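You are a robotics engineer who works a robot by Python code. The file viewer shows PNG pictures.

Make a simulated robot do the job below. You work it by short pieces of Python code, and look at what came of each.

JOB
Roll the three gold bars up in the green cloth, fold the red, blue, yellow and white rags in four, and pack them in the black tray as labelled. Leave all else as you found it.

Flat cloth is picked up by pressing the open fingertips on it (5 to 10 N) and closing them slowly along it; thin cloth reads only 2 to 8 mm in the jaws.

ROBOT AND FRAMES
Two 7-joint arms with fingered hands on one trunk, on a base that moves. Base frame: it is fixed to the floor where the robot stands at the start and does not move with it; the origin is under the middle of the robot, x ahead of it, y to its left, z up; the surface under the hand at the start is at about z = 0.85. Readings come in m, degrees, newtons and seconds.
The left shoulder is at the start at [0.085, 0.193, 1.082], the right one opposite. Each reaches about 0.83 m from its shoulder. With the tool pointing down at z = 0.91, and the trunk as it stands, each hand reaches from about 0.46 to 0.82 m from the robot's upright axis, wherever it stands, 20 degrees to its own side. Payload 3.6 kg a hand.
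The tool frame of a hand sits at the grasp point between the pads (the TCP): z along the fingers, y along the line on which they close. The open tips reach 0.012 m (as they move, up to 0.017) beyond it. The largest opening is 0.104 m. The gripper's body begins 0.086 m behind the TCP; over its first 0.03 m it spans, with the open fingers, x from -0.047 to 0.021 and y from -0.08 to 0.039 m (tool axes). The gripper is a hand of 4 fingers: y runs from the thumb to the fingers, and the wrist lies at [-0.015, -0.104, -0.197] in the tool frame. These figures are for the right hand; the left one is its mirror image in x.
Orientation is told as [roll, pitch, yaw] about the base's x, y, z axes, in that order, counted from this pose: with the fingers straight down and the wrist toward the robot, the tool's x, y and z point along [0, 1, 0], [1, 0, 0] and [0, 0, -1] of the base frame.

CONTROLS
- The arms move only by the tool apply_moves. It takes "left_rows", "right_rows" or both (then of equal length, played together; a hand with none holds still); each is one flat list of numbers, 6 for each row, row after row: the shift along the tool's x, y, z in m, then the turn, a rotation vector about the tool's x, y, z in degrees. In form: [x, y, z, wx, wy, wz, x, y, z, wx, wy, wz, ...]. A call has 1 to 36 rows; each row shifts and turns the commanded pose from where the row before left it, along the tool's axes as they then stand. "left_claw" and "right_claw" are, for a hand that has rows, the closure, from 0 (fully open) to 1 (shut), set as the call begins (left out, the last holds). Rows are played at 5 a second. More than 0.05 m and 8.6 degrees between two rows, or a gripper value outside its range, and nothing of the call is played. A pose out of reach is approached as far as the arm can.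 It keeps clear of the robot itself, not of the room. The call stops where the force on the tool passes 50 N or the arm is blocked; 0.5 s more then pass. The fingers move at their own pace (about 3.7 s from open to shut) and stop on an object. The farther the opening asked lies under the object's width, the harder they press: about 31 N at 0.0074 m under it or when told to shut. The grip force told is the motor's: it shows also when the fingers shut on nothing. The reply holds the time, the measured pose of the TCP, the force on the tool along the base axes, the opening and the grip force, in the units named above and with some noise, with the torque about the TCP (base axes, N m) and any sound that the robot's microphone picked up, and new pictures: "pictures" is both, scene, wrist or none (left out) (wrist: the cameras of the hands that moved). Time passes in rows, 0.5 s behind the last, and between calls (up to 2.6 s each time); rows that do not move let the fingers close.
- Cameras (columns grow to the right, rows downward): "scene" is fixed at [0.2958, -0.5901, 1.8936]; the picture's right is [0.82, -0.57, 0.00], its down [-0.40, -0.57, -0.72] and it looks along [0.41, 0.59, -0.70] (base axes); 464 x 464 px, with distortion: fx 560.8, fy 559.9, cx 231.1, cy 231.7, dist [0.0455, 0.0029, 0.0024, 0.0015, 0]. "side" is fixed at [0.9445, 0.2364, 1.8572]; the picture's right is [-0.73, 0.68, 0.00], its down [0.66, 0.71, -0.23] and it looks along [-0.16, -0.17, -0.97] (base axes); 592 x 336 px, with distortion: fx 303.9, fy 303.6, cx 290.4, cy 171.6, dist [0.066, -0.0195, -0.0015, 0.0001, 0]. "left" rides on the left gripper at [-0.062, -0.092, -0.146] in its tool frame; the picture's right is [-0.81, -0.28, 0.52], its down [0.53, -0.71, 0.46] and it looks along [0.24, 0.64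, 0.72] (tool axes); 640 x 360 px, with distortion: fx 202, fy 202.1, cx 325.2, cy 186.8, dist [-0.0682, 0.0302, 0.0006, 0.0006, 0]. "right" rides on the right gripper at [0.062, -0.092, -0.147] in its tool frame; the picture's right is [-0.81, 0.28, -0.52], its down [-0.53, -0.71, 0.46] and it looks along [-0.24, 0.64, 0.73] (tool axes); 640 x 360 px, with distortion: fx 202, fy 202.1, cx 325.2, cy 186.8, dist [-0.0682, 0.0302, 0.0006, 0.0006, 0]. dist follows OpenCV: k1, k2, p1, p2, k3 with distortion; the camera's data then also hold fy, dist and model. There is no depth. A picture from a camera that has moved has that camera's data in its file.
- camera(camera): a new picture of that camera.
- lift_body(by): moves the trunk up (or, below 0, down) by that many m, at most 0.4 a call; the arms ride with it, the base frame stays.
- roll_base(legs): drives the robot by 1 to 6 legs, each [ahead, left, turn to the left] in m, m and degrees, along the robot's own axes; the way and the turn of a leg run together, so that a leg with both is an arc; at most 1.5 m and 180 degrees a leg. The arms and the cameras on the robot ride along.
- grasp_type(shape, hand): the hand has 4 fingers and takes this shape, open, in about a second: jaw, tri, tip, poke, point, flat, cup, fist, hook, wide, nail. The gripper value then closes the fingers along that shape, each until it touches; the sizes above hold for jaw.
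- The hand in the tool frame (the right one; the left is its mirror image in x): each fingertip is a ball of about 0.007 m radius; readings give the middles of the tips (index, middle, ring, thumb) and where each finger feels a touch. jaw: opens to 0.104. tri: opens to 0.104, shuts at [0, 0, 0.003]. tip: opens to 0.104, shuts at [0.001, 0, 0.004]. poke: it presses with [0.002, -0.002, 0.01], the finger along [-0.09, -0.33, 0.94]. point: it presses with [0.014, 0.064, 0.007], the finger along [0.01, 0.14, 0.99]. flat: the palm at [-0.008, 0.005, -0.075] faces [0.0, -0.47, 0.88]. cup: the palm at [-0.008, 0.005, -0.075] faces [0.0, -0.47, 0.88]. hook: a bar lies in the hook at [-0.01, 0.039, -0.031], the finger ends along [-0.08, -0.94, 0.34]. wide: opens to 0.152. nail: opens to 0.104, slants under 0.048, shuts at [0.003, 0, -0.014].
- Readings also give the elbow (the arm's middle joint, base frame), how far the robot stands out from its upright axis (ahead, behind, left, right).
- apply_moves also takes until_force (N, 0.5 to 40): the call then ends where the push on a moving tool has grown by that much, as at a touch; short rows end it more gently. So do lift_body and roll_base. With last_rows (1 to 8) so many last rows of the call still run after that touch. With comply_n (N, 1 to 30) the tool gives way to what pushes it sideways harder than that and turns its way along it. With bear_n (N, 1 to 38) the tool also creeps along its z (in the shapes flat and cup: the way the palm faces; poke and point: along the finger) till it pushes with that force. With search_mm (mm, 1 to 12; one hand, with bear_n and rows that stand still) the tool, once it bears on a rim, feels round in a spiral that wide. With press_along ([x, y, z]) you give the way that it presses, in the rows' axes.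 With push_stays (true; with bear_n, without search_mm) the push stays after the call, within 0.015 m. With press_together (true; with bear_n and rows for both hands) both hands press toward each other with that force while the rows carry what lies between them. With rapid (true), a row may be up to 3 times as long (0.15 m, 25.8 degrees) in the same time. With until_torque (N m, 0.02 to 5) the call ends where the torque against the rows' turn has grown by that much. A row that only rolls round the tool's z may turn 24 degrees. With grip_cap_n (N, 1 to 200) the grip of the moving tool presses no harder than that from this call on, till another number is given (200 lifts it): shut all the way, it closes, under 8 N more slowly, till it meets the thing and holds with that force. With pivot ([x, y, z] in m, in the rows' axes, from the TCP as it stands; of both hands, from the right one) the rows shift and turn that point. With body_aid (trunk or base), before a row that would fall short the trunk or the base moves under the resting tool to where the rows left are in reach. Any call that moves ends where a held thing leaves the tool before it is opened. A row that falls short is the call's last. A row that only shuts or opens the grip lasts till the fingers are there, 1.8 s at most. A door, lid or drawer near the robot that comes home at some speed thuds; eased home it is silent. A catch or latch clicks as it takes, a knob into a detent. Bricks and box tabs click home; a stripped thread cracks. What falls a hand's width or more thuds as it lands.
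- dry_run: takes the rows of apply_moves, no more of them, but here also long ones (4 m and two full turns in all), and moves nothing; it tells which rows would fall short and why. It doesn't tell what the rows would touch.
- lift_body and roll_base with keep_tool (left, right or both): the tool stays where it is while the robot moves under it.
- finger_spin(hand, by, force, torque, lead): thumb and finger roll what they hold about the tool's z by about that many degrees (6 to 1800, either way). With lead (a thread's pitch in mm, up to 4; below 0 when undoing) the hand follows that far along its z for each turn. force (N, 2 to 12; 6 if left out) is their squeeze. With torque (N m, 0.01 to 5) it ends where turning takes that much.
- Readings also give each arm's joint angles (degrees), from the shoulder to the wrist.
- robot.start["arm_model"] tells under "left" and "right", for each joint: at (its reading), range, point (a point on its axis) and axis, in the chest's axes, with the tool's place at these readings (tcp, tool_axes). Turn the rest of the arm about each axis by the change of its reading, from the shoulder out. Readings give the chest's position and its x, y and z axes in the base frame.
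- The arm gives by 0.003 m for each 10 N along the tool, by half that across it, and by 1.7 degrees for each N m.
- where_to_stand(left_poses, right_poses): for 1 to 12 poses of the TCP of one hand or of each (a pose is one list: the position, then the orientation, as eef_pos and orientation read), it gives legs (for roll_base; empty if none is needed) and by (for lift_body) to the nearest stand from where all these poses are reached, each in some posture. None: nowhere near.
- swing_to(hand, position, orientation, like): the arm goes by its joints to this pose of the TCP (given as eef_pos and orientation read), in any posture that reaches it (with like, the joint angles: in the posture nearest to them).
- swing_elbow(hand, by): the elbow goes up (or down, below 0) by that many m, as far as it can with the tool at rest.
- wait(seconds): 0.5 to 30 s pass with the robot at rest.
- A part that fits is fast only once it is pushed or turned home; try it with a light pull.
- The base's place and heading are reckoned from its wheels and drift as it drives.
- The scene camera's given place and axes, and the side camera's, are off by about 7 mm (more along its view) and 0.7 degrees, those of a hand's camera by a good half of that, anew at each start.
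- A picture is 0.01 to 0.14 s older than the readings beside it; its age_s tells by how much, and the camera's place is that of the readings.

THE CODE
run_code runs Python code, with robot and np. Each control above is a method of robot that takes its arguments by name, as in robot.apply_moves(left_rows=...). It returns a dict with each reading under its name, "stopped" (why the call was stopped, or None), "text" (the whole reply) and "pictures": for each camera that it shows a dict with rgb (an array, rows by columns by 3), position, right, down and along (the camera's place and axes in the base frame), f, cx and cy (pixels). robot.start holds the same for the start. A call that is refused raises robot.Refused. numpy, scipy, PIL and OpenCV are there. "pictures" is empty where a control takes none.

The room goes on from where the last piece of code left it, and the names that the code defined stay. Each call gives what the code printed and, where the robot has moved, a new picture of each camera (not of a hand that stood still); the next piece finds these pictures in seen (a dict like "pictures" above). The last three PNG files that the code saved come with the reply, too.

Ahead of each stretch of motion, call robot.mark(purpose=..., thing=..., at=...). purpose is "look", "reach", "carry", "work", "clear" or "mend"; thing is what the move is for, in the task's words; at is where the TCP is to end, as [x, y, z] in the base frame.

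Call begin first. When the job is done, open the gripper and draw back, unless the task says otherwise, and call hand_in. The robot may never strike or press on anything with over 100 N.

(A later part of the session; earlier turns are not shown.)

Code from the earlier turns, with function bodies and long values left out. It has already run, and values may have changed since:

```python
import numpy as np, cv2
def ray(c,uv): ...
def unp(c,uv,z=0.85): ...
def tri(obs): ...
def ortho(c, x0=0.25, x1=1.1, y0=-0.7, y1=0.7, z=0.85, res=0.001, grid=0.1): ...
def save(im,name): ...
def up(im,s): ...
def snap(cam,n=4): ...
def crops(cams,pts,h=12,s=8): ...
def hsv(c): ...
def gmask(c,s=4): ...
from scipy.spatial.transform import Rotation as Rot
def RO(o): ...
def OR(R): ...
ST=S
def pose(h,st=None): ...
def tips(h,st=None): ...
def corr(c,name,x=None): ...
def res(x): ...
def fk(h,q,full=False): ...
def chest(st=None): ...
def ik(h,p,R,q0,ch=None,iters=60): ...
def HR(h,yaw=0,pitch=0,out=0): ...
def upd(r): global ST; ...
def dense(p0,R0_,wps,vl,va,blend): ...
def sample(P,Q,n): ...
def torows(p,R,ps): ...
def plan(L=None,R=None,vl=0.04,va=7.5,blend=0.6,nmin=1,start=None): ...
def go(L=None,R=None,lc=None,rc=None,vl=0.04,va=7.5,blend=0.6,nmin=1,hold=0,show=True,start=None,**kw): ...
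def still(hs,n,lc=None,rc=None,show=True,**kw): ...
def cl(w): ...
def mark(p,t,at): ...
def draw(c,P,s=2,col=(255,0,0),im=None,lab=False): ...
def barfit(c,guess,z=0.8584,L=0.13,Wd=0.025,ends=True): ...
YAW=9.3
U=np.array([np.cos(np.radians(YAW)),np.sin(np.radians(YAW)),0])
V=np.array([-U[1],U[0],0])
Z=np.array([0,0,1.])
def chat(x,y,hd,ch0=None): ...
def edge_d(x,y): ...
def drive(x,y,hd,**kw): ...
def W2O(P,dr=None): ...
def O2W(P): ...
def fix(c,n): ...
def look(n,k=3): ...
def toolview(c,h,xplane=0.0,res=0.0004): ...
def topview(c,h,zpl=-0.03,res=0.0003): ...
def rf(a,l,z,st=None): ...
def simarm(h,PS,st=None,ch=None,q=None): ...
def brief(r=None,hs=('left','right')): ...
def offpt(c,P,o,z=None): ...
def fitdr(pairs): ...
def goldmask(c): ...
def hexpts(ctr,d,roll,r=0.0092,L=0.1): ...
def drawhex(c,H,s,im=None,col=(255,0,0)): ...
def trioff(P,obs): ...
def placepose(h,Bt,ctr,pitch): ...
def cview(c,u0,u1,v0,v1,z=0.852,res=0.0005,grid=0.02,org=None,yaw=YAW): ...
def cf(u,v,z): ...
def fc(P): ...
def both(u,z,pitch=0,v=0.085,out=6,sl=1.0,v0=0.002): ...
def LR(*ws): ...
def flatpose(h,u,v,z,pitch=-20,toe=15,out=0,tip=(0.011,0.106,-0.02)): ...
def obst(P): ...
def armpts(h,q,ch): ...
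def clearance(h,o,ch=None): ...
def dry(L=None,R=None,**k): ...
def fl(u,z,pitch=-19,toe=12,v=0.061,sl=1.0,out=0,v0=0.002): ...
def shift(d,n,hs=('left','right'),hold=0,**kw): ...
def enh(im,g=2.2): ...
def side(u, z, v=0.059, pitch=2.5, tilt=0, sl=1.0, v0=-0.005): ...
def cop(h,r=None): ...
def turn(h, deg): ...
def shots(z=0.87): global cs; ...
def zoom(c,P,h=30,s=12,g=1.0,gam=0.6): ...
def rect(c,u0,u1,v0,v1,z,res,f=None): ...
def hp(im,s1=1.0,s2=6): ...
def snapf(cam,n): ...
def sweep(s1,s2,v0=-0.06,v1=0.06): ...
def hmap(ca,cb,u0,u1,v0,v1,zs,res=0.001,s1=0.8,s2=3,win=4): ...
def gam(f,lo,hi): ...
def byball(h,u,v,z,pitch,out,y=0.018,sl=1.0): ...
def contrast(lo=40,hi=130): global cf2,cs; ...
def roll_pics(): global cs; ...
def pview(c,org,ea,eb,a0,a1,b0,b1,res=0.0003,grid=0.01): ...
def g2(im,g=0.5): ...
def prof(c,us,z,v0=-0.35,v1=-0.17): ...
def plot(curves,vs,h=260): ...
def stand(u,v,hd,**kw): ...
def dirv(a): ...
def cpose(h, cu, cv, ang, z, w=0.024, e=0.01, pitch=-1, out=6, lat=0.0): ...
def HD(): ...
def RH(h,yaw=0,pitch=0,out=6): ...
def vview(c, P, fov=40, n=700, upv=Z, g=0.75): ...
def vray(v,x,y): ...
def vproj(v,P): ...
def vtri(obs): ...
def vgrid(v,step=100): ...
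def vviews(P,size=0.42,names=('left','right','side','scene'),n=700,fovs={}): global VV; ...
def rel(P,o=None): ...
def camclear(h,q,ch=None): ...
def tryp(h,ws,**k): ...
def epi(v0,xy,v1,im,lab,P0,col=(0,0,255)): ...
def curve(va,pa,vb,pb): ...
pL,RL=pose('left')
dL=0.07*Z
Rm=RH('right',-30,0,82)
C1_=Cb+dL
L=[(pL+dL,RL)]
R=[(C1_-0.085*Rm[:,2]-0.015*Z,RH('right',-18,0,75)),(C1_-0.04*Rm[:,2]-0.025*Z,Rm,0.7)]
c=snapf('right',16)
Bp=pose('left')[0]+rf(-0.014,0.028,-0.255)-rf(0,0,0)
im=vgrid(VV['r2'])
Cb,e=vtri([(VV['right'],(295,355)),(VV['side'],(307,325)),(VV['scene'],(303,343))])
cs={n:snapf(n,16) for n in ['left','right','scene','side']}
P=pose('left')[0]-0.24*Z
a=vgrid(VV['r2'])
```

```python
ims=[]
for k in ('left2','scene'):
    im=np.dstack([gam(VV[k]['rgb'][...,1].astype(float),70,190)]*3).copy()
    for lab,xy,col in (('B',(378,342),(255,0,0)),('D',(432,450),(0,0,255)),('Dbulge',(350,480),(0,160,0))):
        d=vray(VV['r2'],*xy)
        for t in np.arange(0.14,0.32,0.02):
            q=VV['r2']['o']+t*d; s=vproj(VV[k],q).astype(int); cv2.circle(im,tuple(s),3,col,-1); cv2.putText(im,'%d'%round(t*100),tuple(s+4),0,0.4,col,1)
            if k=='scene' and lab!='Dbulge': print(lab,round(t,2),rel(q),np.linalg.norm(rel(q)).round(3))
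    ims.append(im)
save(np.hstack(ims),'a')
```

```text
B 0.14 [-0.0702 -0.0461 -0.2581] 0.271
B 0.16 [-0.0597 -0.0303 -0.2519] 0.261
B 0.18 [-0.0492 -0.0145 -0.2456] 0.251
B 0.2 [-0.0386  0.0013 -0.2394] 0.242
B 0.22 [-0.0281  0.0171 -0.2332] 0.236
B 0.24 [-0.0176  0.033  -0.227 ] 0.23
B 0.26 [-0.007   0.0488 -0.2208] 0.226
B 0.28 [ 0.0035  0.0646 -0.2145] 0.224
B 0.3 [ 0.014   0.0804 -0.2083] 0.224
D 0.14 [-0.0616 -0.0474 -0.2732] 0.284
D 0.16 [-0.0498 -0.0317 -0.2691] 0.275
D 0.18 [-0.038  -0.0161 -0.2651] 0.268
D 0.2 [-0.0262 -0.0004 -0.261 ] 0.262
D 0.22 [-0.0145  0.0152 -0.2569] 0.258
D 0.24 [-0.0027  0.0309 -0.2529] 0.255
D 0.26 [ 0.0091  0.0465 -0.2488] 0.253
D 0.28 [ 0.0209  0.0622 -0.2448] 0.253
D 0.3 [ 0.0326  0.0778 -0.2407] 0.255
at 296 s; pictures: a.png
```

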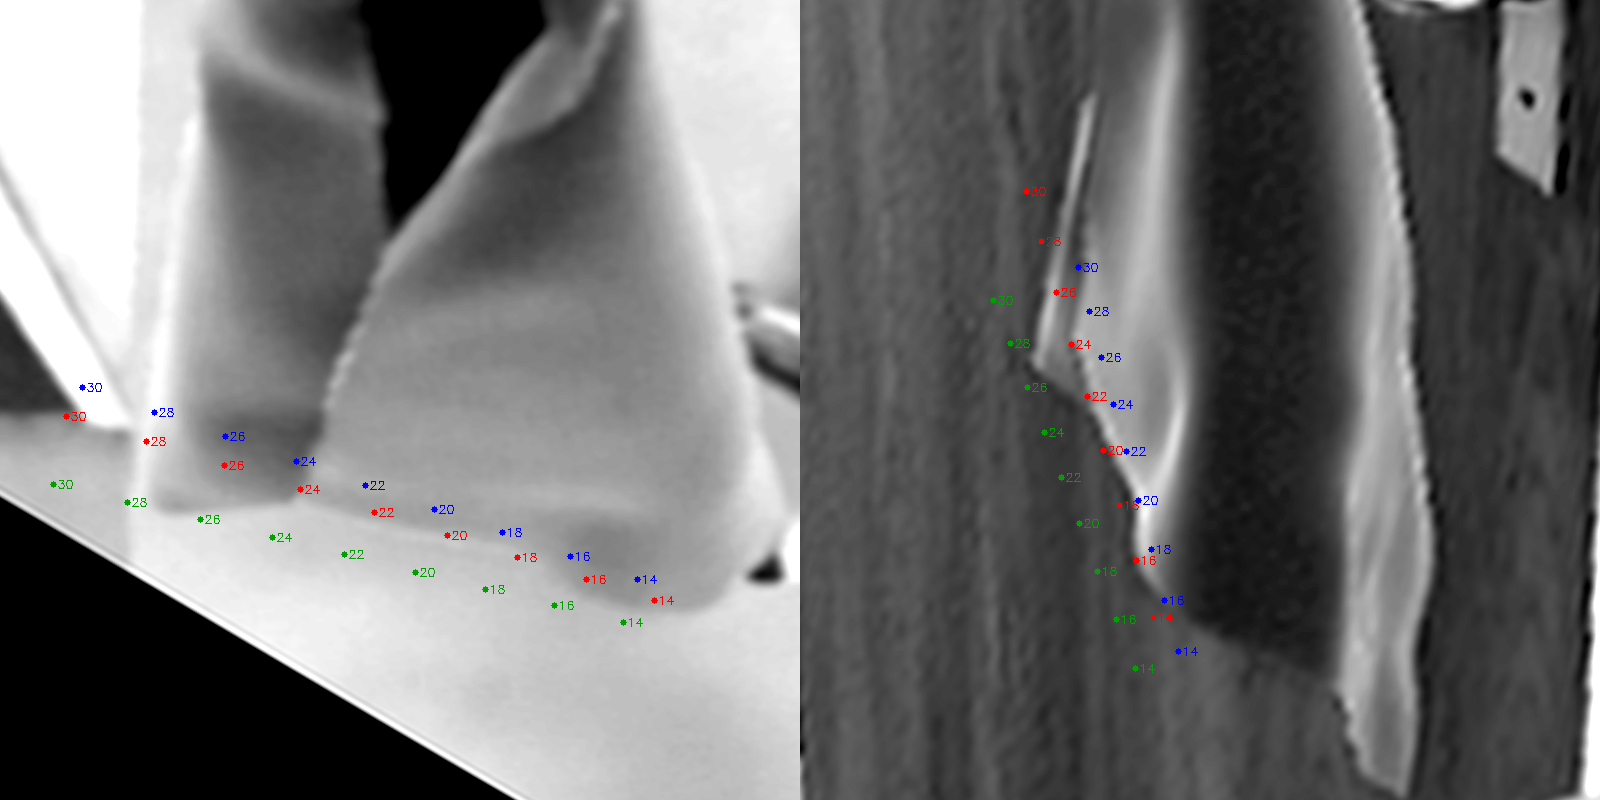

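```python
Rm=RH('right',-42,0,84); T=Cb+0.028*Z-0.007*Rm[:,1]-0.002*Rm[:,2]
R=[(T-0.03*Z-0.008*Rm[:,2],Rm),(T,Rm,0.7)]
if dry(R=R,vl=0.014):
    go(R=R,vl=0.014,rc=cl(0.036))
    c0=look('right',2)
    still(('right',),8,rc=1.0,grip_cap_n=15)
print(ST['right_fingertips'])
c1=look('right',4)
f=lambda c: cv2.resize(c['rgb'][130:310,200:420],None,fx=4,fy=4,interpolation=cv2.INTER_LANCZOS4)
save(np.hstack([f(c0),f(c1)]),'a')
```

```text
9 rows: every row is in reach
   right low elbow [0.416 0.128 0.953] end q [ 22. -21.  -7. 104.  -1. -27.  67.] err 0.0003 clear (np.float64(0.046), 'elbow', 'table', 1)
t 299.1 stopped: None
  right [0.7504 0.532  1.043 ] [ 84.1   0.  -13.5] F [-0.2, -0.3, -0.1] w 0.0352 g 0.0 elb [0.504, 0.102, 0.976]
t 302.9 stopped: None
  right [0.7505 0.5319 1.0427] [ 84.1   0.  -13.5] F [-0.2, -0.2, 0.0] w 0.0 g 14.9 elb [0.504, 0.102, 0.976]
     left_mean force : [-0.09, 0.07, 0.12]
     right_mean force : [-0.26, -0.22, -0.1]
[[0.0028, 0.0028, 0.0038], [-0.0118, 0.0024, 0.0045], [-0.0282, 0.0001, 0.0], [-0.0007, -0.0082, 0.0039]]
at 304 s; pictures: scene, right, side, a.png
```

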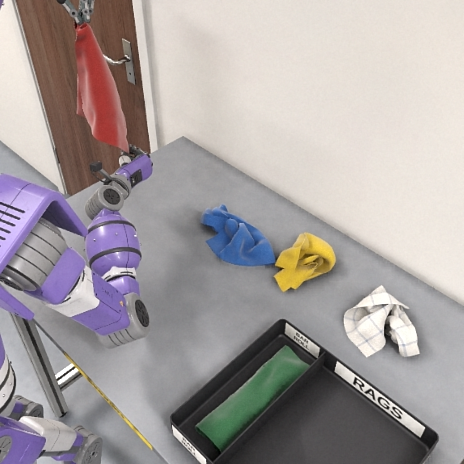

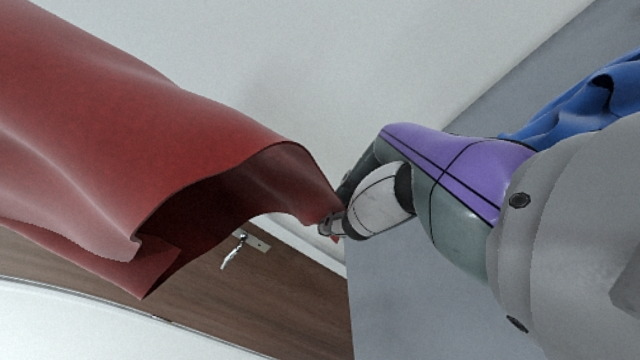

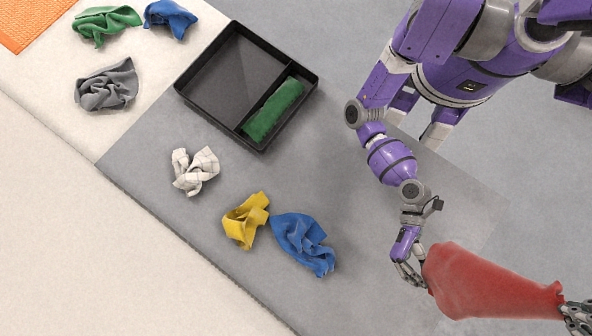

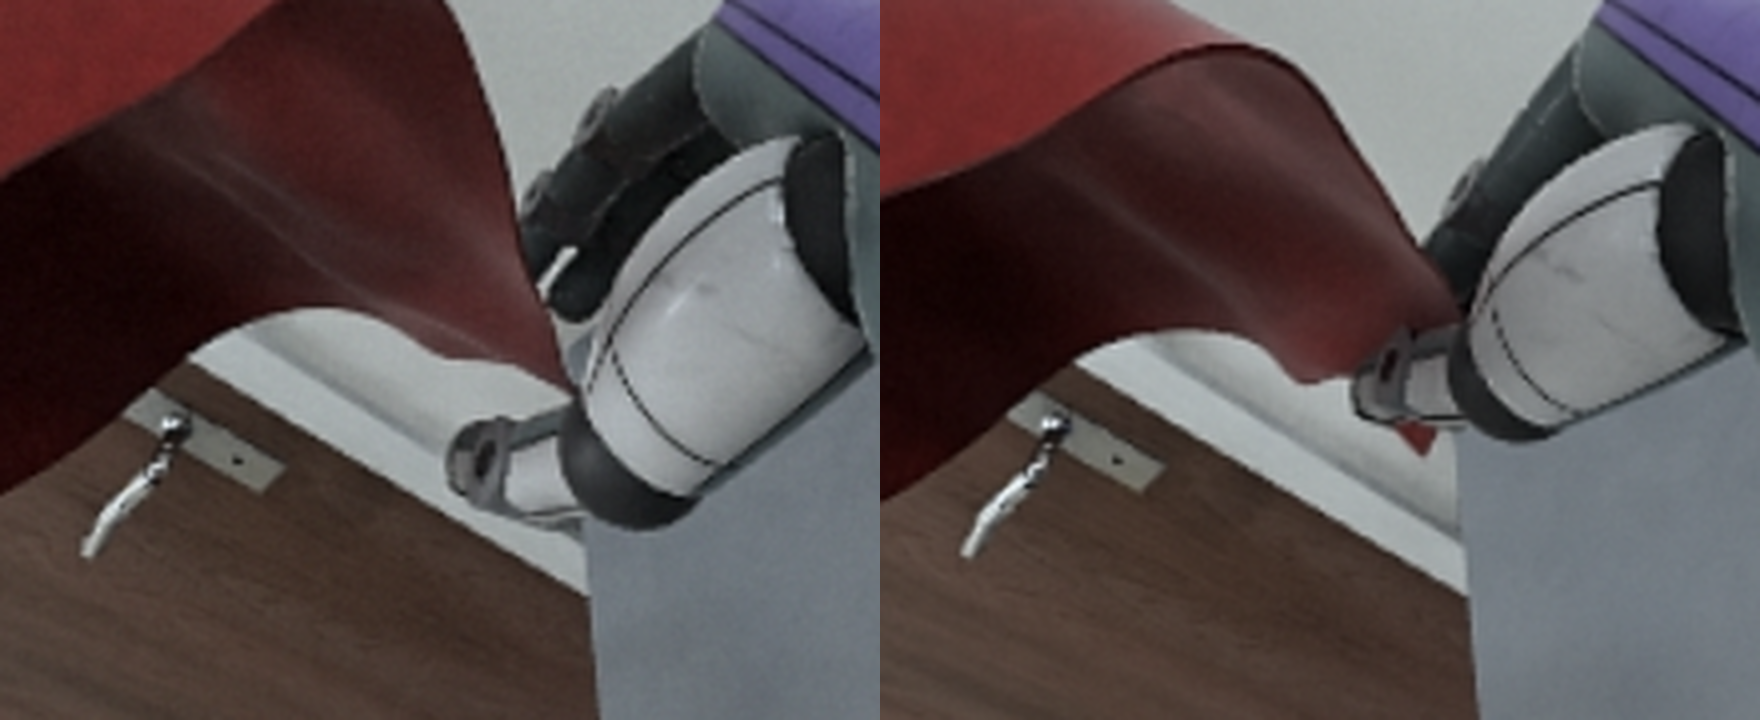

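```python
from scipy.spatial.transform import Slerp
def slerp(Ra,Rb,t): return Slerp([0,1],Rot.from_matrix([Ra,Rb]))(t).as_matrix()
def barpath(pl1,Rl1,pr1,Rr1,n=4):
    (pl0,Rl0),(pr0,Rr0)=pose('left'),pose('right'); d0,d1=pl0-pr0,pl1-pr1; l0,l1=np.linalg.norm(d0),np.linalg.norm(d1)
    ax=np.cross(d0,d1); ang=np.arctan2(np.linalg.norm(ax),d0@d1); ax/=max(1e-9,np.linalg.norm(ax)); L=[];R=[]
    for t in np.arange(1,n+1)/n:
        m=(pl0+pr0)/2*(1-t)+(pl1+pr1)/2*t; d=Rot.from_rotvec(ax*ang*t).apply(d0/l0)*(l0*(1-t)+l1*t-0.01*np.sin(np.pi*t))
        L.append((m+d/2,slerp(Rl0,Rl1,t))); R.append((m-d/2,slerp(Rr0,Rr1,t)))
    return L,R
print(np.linalg.norm(pose('left')[0]-pose('right')[0]))
L,R=barpath(rf(0.50,0.215,1.13),RH('left',-65,-5,6),rf(0.54,-0.11,1.13),RH('right',5,-35,15))
mark('work','red rag spread along its diagonal',R[-1][0])
if dry(L=L,R=R,vl=0.025):
    go(L=L,R=R,vl=0.025,hold=2)
cs={n:snapf(n,4) for n in ['left','right','side','scene']}
P=(pose('left')[0]+pose('right')[0])/2-0.08*Z
vviews(P,size=0.5,names=('side','scene'))
save(np.hstack([vgrid(VV['side']),vgrid(VV['scene'])]),'b')
```

```text
0.34337007732183067
16 rows: every row is in reach
   left low elbow [0.297 0.694 1.135] end q [  71.   38.  -15.   89.   85. -103.  -30.] err 0.0001 clear (np.float64(0.228), 'elbow', 'table', 15)
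   right low elbow [0.505 0.101 0.976] end q [ 76.  57. -61. 128.  17. -55.  76.] err 0.0001 clear (np.float64(0.069), 'elbow', 'table', 0)
   arm to arm (np.float64(0.275), 'elbow', 'cam', 0)
t 307.7 stopped: None
  left [0.5887 0.6645 1.1298] [ -5.9  -5.1 -36.4] F [0.3, 0.0, 0.4] w 0.0 g 14.8 elb [0.28, 0.707, 1.151]
  right [0.7784 0.3989 1.1301] [ 15.  -35.2  33.6] F [-0.5, 0.2, 0.0] w 0.0 g 14.9 elb [0.644, -0.048, 1.172]
     left_mean force : [0.34, 0.08, 0.31]
     right_mean force : [-0.54, 0.2, 0.02]
at 310 s; pictures: scene, right, left, side, b.png
```

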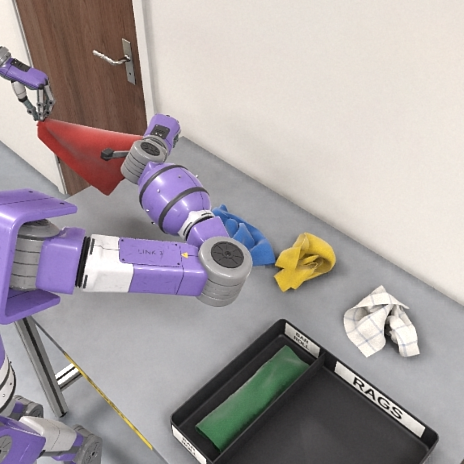

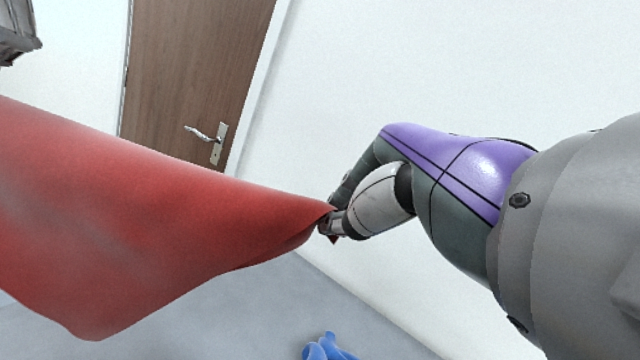

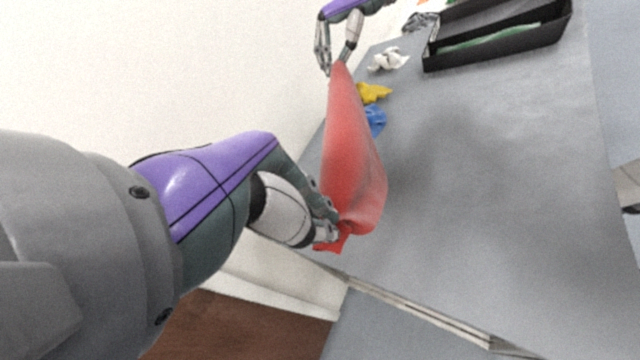

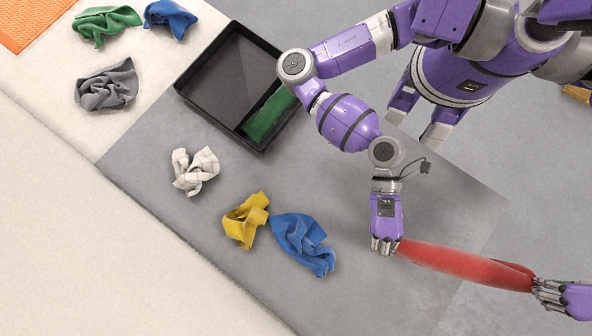

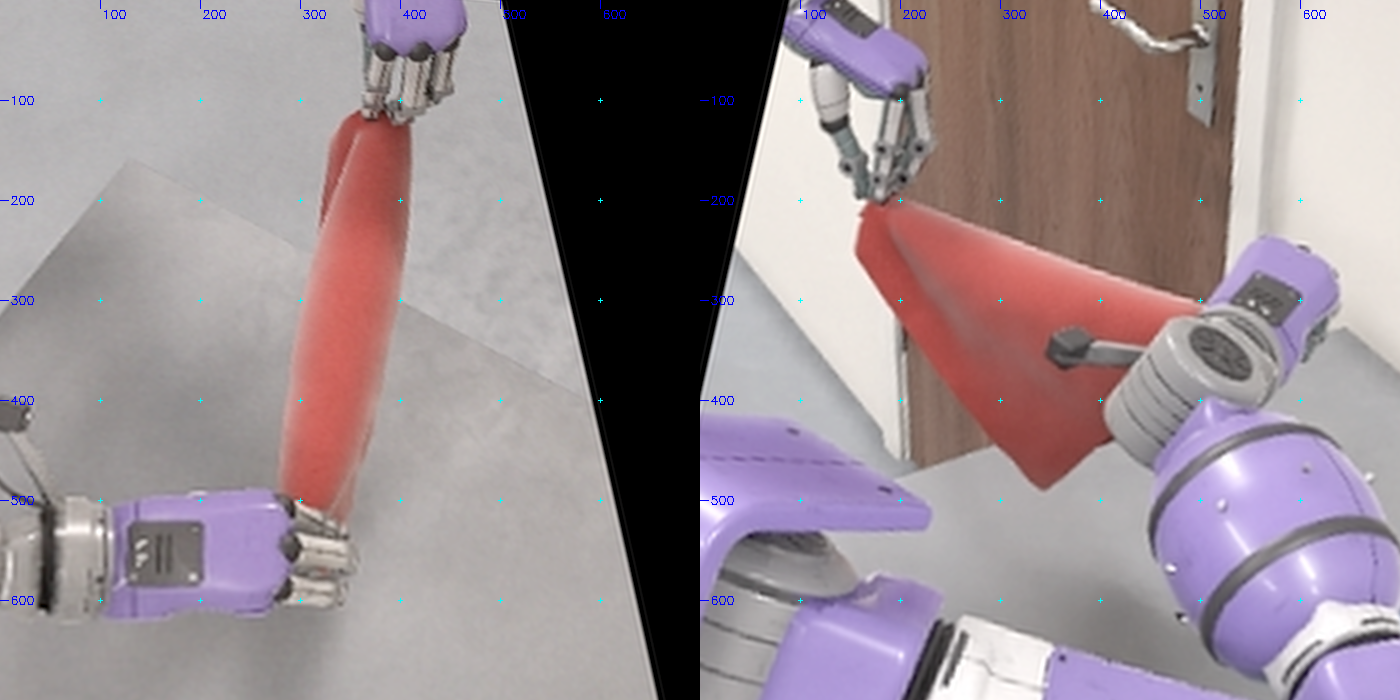

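```python
cs={n:snapf(n,12) for n in ['left','right','side','scene']}
P=(pose('left')[0]+pose('right')[0])/2-0.15*Z
for k,f in (('left',40),('right',45),('side',14),('scene',9)): VV[k]=vview(cs[k],P,fov=f,n=700,g=0.6)
save(np.hstack([vgrid(VV['left']),vgrid(VV['right'])]),'a'); save(np.hstack([vgrid(VV['side']),vgrid(VV['scene'])]),'b')
for k in cs: print(k,rel(cs[k]['position'],P))
```

```text
left [-0.1077  0.237   0.2916]
right [-0.148  -0.1535  0.2204]
side [ 0.0887 -0.3804  0.8706]
scene [-0.8732 -0.8008  0.9157]
at 318 s; pictures: a.png, b.png
```

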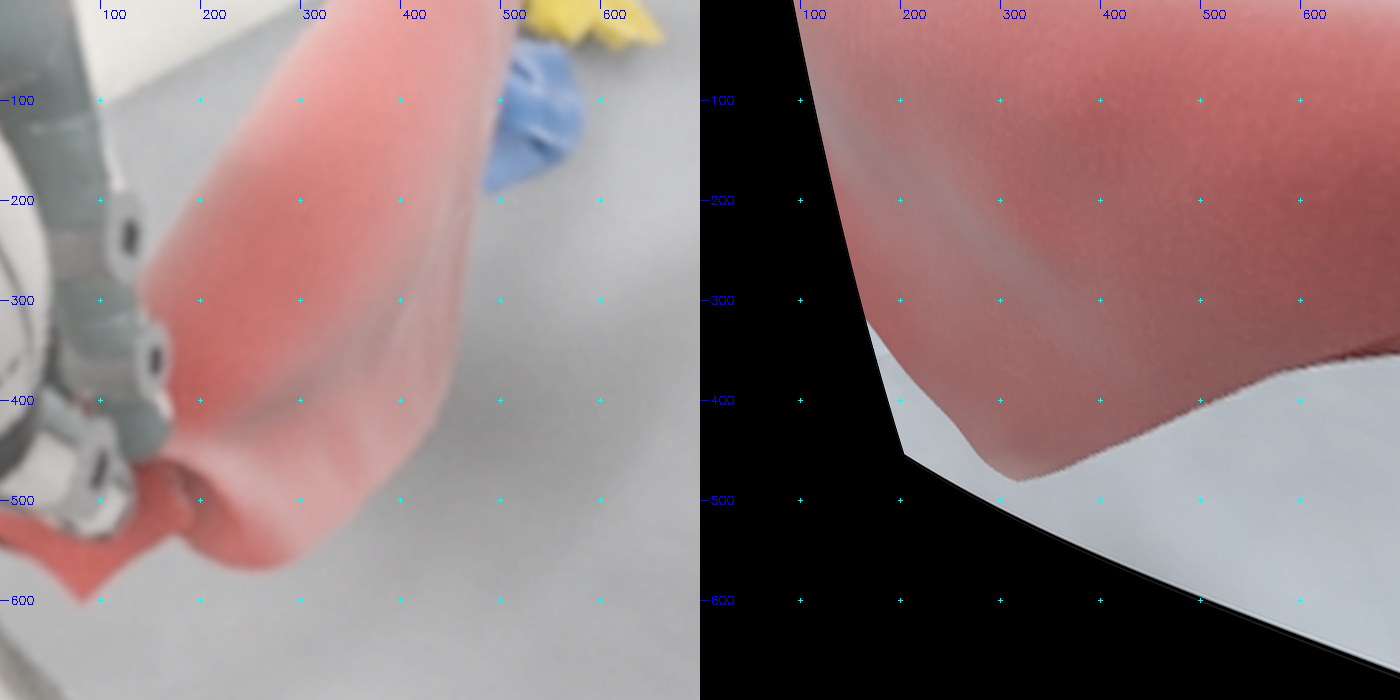

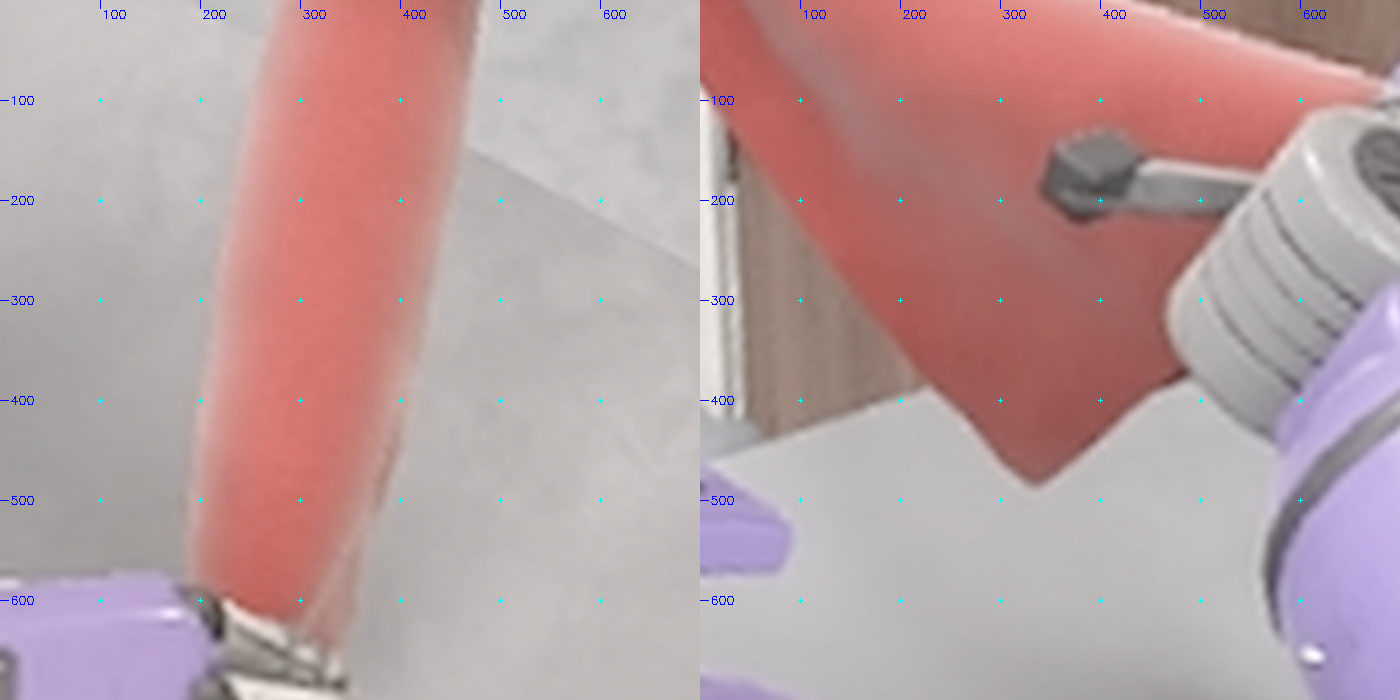

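```python
Bt,e=vtri([(VV['right'],(320,480)),(VV['scene'],(338,487))]); print(rel(Bt,rf(0,0,0)),e,np.linalg.norm(Bt-pose('left')[0]),np.linalg.norm(Bt-pose('right')[0]))
def pr_(a,z,pit,sl=1): return (rf(a-0.02,0.21,z),RH('left',-65,-3,6),sl),(rf(a+0.02,-0.115,z),RH('right',5,pit,15),sl)
L,R=LR(pr_(0.485,1.06,-35),pr_(0.52,1.015,-33),pr_(0.60,0.945,-30),pr_(0.655,0.93,-30))
mark('work','near wing of the red rag laid out',R[-1][0])
if dry(L=L,R=R,vl=0.018):
    go(L=L,R=R,vl=0.018)
cs={n:snapf(n,4) for n in ['left','right','side','scene']}
save(np.hstack([cview(cs[n],0.15,0.60,0.18,0.62,z=0.853,res=0.0008) for n in ('right','left','side')]),'a')
```

```text
[0.4869 0.0303 0.9536] [0.0022, 0.0022] 0.2553314500697308 0.23129439340206856
20 rows: left hand would fall short: row 19 (row 19: the arm is stretched; short by 0.009 m and 0.0 degrees; the last pose is in reach with the trunk moved by -0.15 m; with body_aid the robot looks for a place from which the rows are in reach)
   left low elbow [0.276 0.684 1.103] end q [ 86.  18. -33.  19.  77. -78. -76.] err 0.0087 clear (np.float64(0.187), 'j7', 'table', 18)
   right low elbow [0.638 0.019 1.104] end q [ 70.  35. -70.  76.   4. -22.  78.] err 0.0002 clear (np.float64(0.126), 'j7', 'table', 19)
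   arm to arm (np.float64(0.337), 'cam', 'cam', 19)
at 318 s; pictures: scene, side, a.png
```

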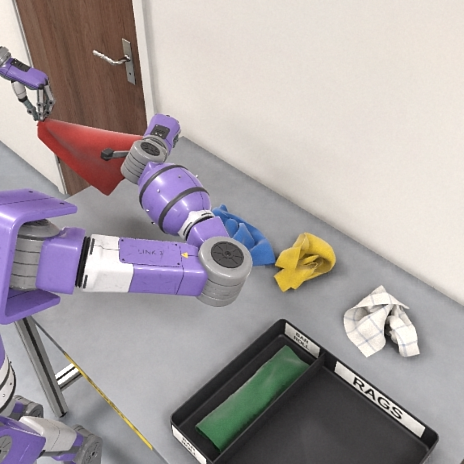

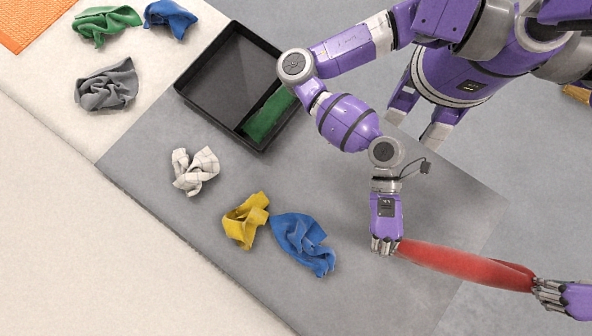

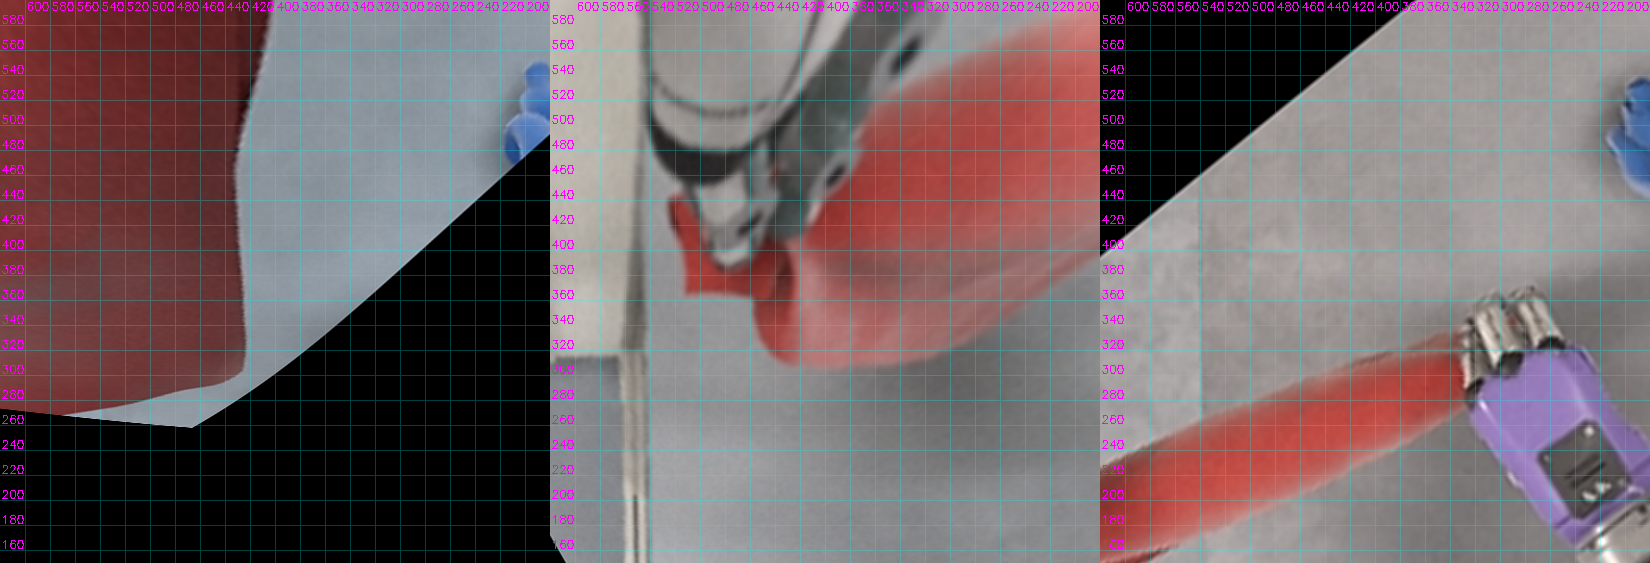

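```python
mark('carry','red rag to the free middle of the table',cf(0.22,-0.04,1.13))
stand(-0.32,0.06,0)
print(fc(pose('left')[0]),fc(pose('right')[0]))
cs={n:snapf(n,4) for n in ['left','right','side','scene']}
FE={'yel':np.array([0.8915,0.0448,0.8525]),'wh':np.array([0.9237,-0.1993,0.8529]),'bl':cf(0.415,0.137,0.852),'bl2':cf(0.485,-0.045,0.852)}
save(crops(cs,list(FE.values()),h=14,s=7),'a')
```

```text
t 320.0 stopped: None
  left [0.5763 0.3937 1.1308] [ -5.9  -5.1 -56.1] F [0.2, -0.4, 0.5] w 0.0 g 14.7 elb [0.301, 0.538, 1.152]
  right [0.6647 0.0786 1.1306] [ 15.1 -35.2  13.8] F [-0.6, -0.2, 0.0] w 0.0 g 15.4 elb [0.388, -0.295, 1.173]
[0.1124, 0.1074, 8.9] [0.1339, 0.1106, 1.2685]
[0.1773 0.2718 1.1308] [ 0.2136 -0.0534  1.1306]
at 323 s; pictures: scene, right, left, side, a.png
```

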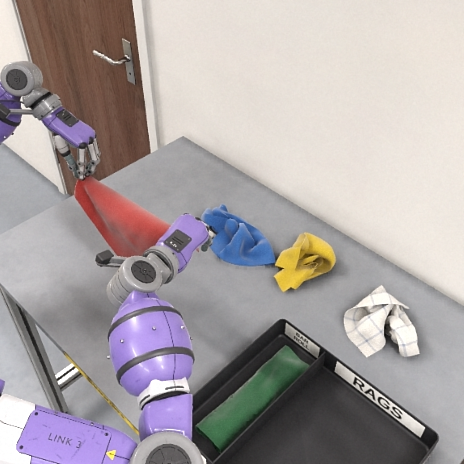

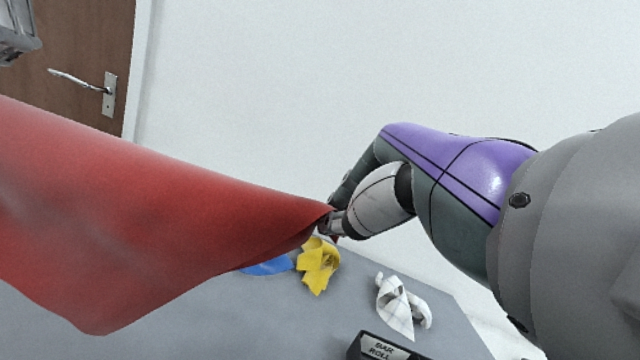

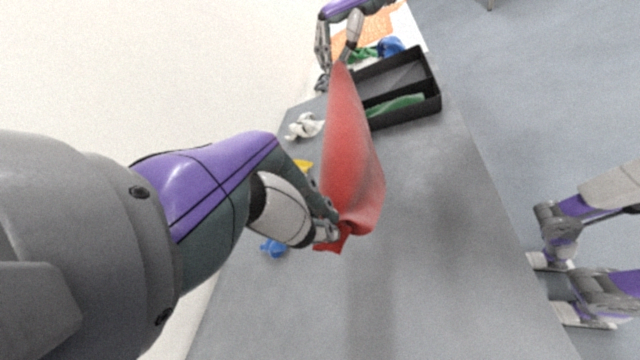

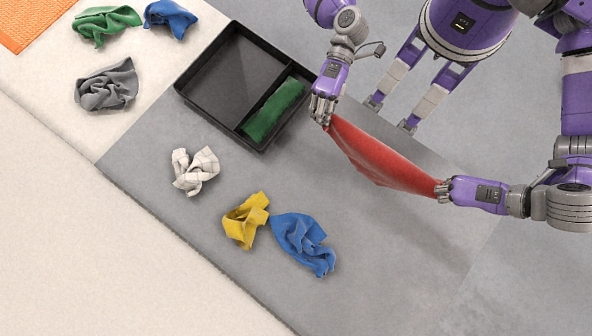

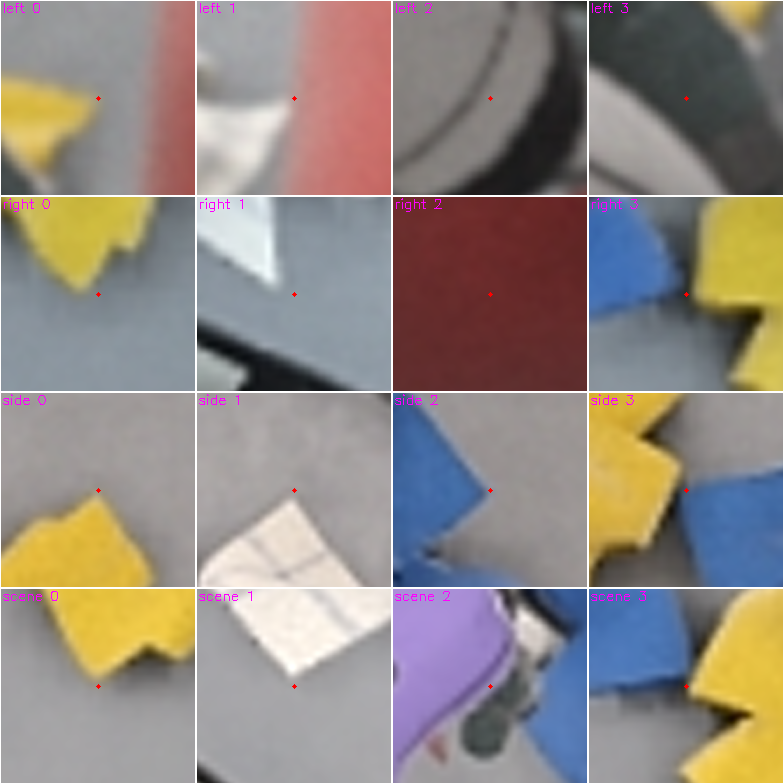

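```python
mark('work','near wing of the red rag laid out',rf(0.685,-0.115,0.93))
r=upd(robot.lift_body(by=-0.09)); brief(); print(ST['chest position'],ST['trunk travel left (down, up)'])
def pr_(a,z,pit,sl=1): return (rf(a-0.02,0.21,z),RH('left',-60,-3,6),sl),(rf(a+0.02,-0.115,z),RH('right',5,pit,15),sl)
L,R=LR(pr_(0.54,1.015,-33),pr_(0.61,0.948,-30),pr_(0.668,0.932,-28))
if dry(L=L,R=R,vl=0.016):
    go(L=L,R=R,vl=0.016)
cs={n:snapf(n,4) for n in ['left','right','side','scene']}
save(np.hstack([cview(cs[n],0.10,0.44,-0.08,0.32,z=0.853,res=0.0007) for n in ('right','left','side')]),'a')
```

```text
t 324.6 stopped: None
  left [0.5764 0.3933 1.0415] [ -6.1  -5.  -56.1] F [0.3, -0.1, 0.2] w 0.0 g 14.8 elb [0.317, 0.548, 1.043]
  right [0.6651 0.0787 1.0414] [ 15.1 -35.   13.9] F [-0.4, -0.2, 0.4] w 0.0 g 15.2 elb [0.389, -0.247, 0.972]
[0.1658, 0.1157, 1.1733] [-0.397, 0.14]
15 rows: every row is in reach
   left low elbow [0.34  0.522 1.029] end q [ 92.  27. -29.  51.  76. -87. -51.] err 0.0001 clear (np.float64(0.122), 'elbow', 'table', 8)
   right low elbow [ 0.399 -0.217  0.958] end q [ 70.  31. -37.  92.  27. -46.  36.] err 0.0003 clear (np.float64(0.014), 'fore', 'tray', 11)
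   arm to arm (np.float64(0.332), 'cam', 'cam', 12)
t 328.2 stopped: None
  left [0.7208 0.4138 0.9316] [ -5.9  -3.2 -51.2] F [0.2, -0.4, 0.2] w 0.0 g 14.4 elb [0.397, 0.477, 1.06]
  right [0.8099 0.0983 0.9318] [ 14.7 -28.4  13.9] F [-0.6, 0.1, 0.1] w 0.0 g 15.2 elb [0.432, -0.181, 0.968]
at 331 s; pictures: scene, right, left, side, a.png
```

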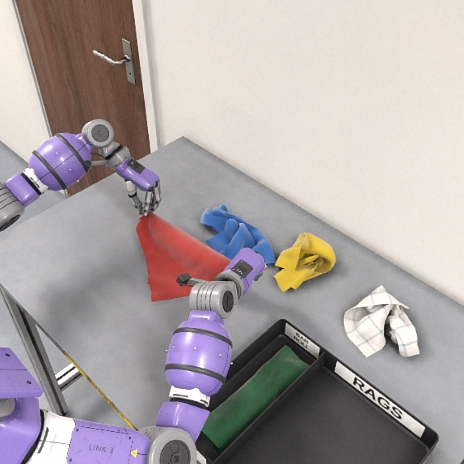

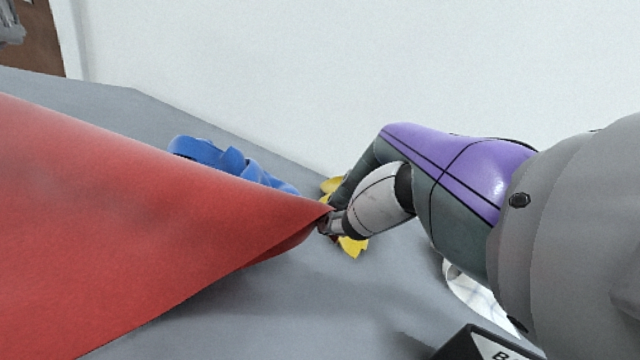

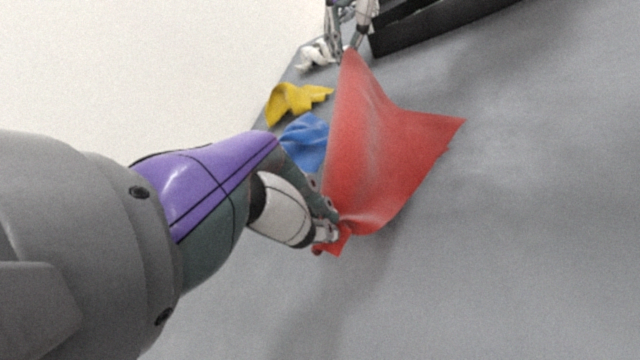

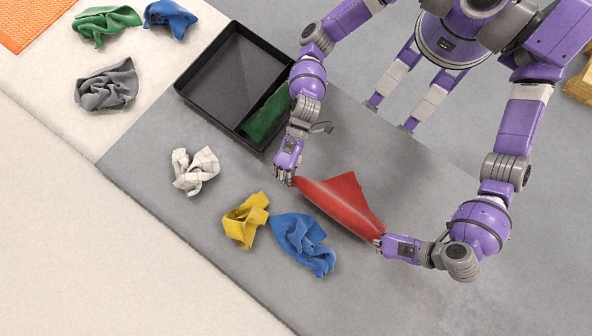

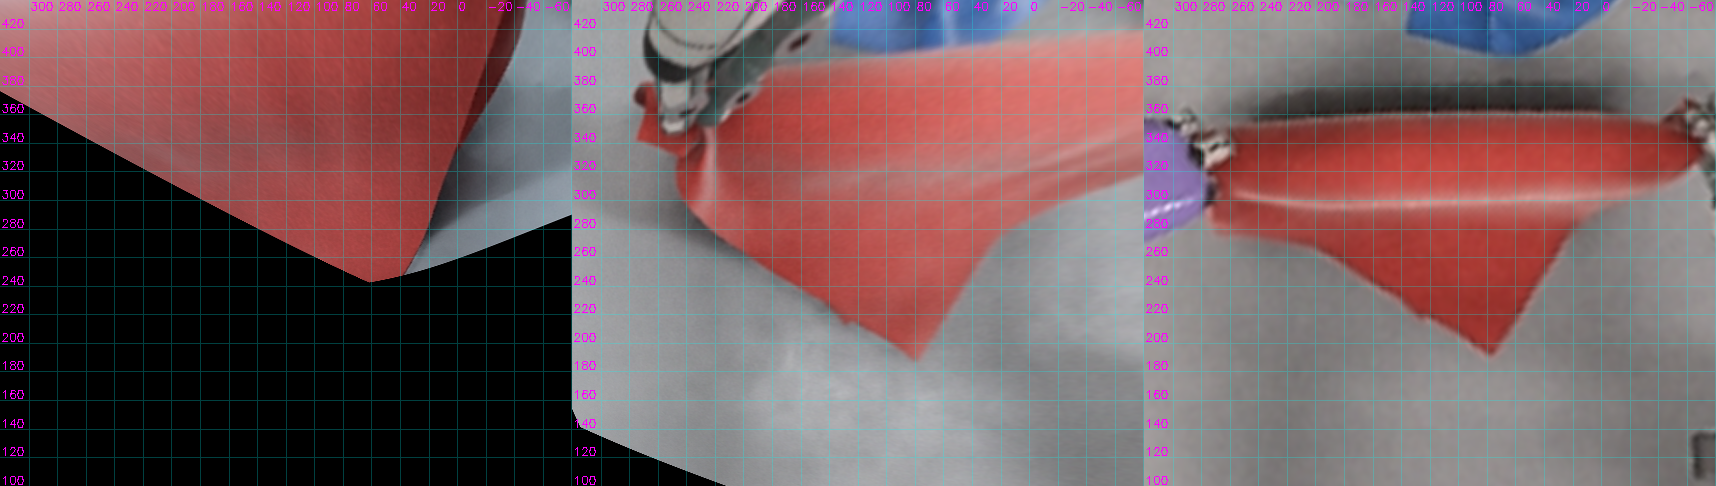

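```python
def epose(h,tu,tv,ang,z,w=0.035,pitch=-1.3,out=6):
    # thumb tip at (tu,tv), closing along table-frame angle ang
    return cf(tu,tv,z)+dirv(ang)*(w/2+0.007),HR(h,YAW+ang,pitch,out)
pL,RL=pose('left')
mark('clear','first corner of the red rag',pL-0.04*Z)
go(L=[(pL-0.035*Z,RL)],vl=0.012,lc=cl(0.035),nmin=4,show=False)
p,Rm=epose('left',0.204,0.082,-25,0.90)
mark('reach','near corner of the red rag',p-0.035*Z)
L=[(pL+0.01*Z+0.01*V-0.02*U,RL),(cf(0.25,0.17,0.955),HR('left',YAW-40,-2,6)),(p,Rm,0.7)]
if dry(L=L,R=[pose('right')],vl=0.03):
    go(L=L,vl=0.03)
cs={n:snapf(n,6) for n in ['left','right','side','scene']}
save(np.hstack([cview(cs[n],0.16,0.32,-0.0,0.18,z=0.853,res=0.0003,grid=0.01) for n in ('left','side')]),'a')
```

```text
15 rows: every row is in reach
   left low elbow [0.36  0.429 0.961] end q [ 72.  20. -41. 104.  35. -84.  27.] err 0.0002 clear (np.float64(0.054), 'elbow', 'table', 14)
   right low elbow [ 0.432 -0.181  0.968] end q [ 69.  30. -36.  92.  26. -46.  36.] err 0.0 clear (np.float64(0.013), 'fore', 'tray', 0)
   arm to arm (np.float64(0.093), 'cam', 'cam', 14)
t 337.2 stopped: None
  left [0.6572 0.2051 0.8994] [ -6.2  -1.2 -16. ] F [-0.1, 0.1, 0.5] w 0.0352 g 0.0 elb [0.36, 0.429, 0.96]
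at 341 s; pictures: scene, left, side, a.png
```

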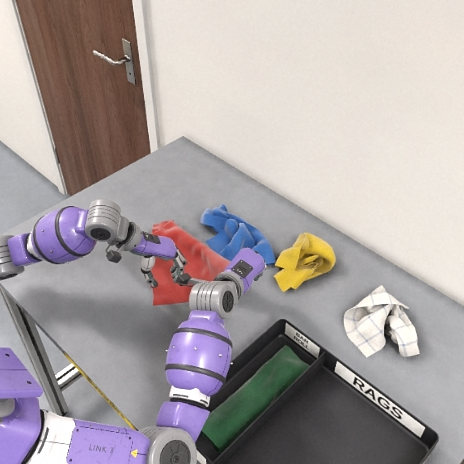

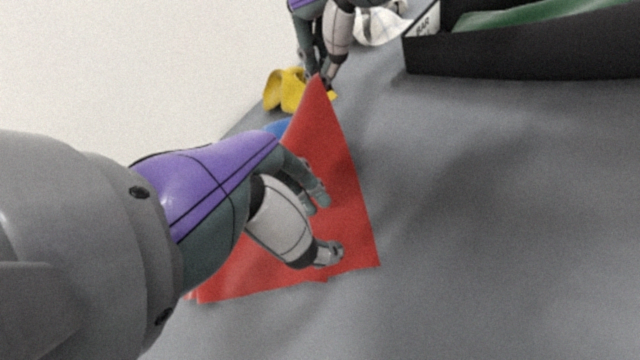

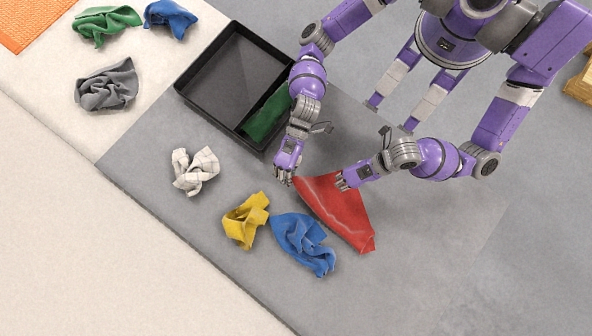

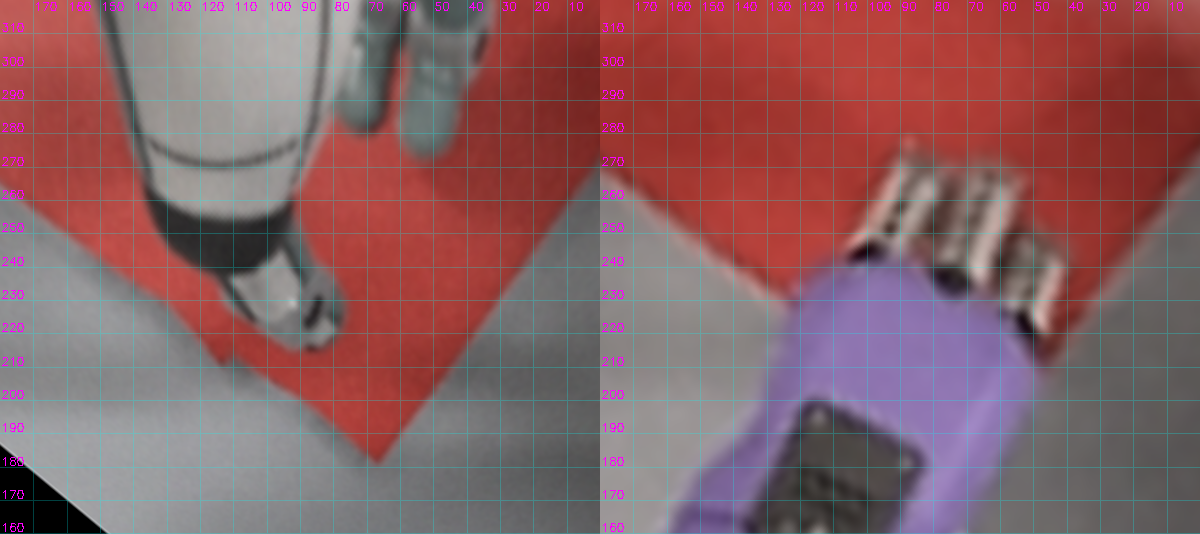

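```python
p,Rm=epose('left',0.197,0.0704,-28,0.866)
L=[(p+0.015*Z,Rm),(p,Rm)]; R=[(cf(0.335,-0.045,0.925),HR('right',YAW+8,-14,12))]
if dry(L=L,R=R,vl=0.012):
    go(L=L,R=R,vl=0.012)
    still(('left',),5,bear_n=7)
    print([fc(t).round(4) for t in tips('left')],cop('left'))
    c0=look('left',3)
    shift(-0.005*dirv(-28),6,hs=('left',),hold=4,left_claw=1.0,grip_cap_n=15,bear_n=7)
    print(ST['left_fingertips'])
    c1=look('left',3)
    mark('work','red rag lifted by two corners',cf(0.2,-0.05,1.17))
    shift(0.05*Z,3,hs=('left',))
    print(ST['left_fingertips'])
    c2=look('left',3)
    f=lambda c: cv2.resize(c['rgb'][130:310,250:410],None,fx=3,fy=3,interpolation=cv2.INTER_LANCZOS4)
    save(np.hstack([f(c0),f(c1),f(c2)]),'a')
```

```text
7 rows: every row is in reach
   left low elbow [0.349 0.423 0.947] end q [ 69.  19. -43. 102.  34. -79.  24.] err 0.0001 clear (np.float64(0.04), 'elbow', 'table', 5)
   right low elbow [ 0.432 -0.181  0.968] end q [ 77.  29. -40.  91.  36. -62.  33.] err 0.0001 clear (np.float64(0.014), 'fore', 'tray', 0)
   arm to arm (np.float64(0.085), 'cam', 'cam', 3)
t 342.5 stopped: None
  left [0.6512 0.1908 0.8663] [ -5.8  -1.3 -18.6] F [0.2, -0.1, 0.2] w 0.0352 g 0.0 elb [0.35, 0.423, 0.946]
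  right [0.7827 0.1071 0.9247] [ 12.3 -13.7  17.2] F [-0.7, -0.1, 0.3] w 0.0 g 15.5 elb [0.456, -0.175, 0.994]
t 343.9 stopped: None
  left [0.6513 0.1907 0.8636] [ -5.7  -1.2 -18.5] F [-0.6, 0.5, 6.4] w 0.0357 g 0.0 elb [0.349, 0.423, 0.945]
     left_mean force : [-0.47, 0.3, 5.47]
     right_mean force : [-0.52, -0.12, 0.35]
[array([0.2388, 0.0418, 0.8604]), array([0.2462, 0.0571, 0.8591]), array([0.2532, 0.0715, 0.8614]), array([0.196 , 0.0711, 0.8606])] [ 0.0067 -0.0297]
t 347.7 stopped: None
  left [0.6476 0.1913 0.8637] [ -5.7  -1.6 -18.6] F [1.0, -1.1, 6.5] w 0.0 g 14.5 elb [0.346, 0.425, 0.944]
     left_mean force : [1.41, -0.81, 7.1]
     right_mean force : [-0.46, -0.13, 0.36]
[[-0.0094, -0.0007, 0.0035], [0.0112, 0.0032, 0.0045], [0.0278, 0.0, 0.0008], [0.0022, -0.0088, 0.0034]]
t 349.8 stopped: None
  left [0.6473 0.1907 0.9096] [ -5.7  -1.3 -18.5] F [0.2, -0.1, 0.3] w 0.0 g 15.0 elb [0.364, 0.424, 0.96]
[[-0.0094, -0.0007, 0.0035], [0.0112, 0.0032, 0.0045], [0.0278, 0.0, 0.0008], [0.0022, -0.0088, 0.0034]]
at 350 s; pictures: scene, right, left, side, a.png
```

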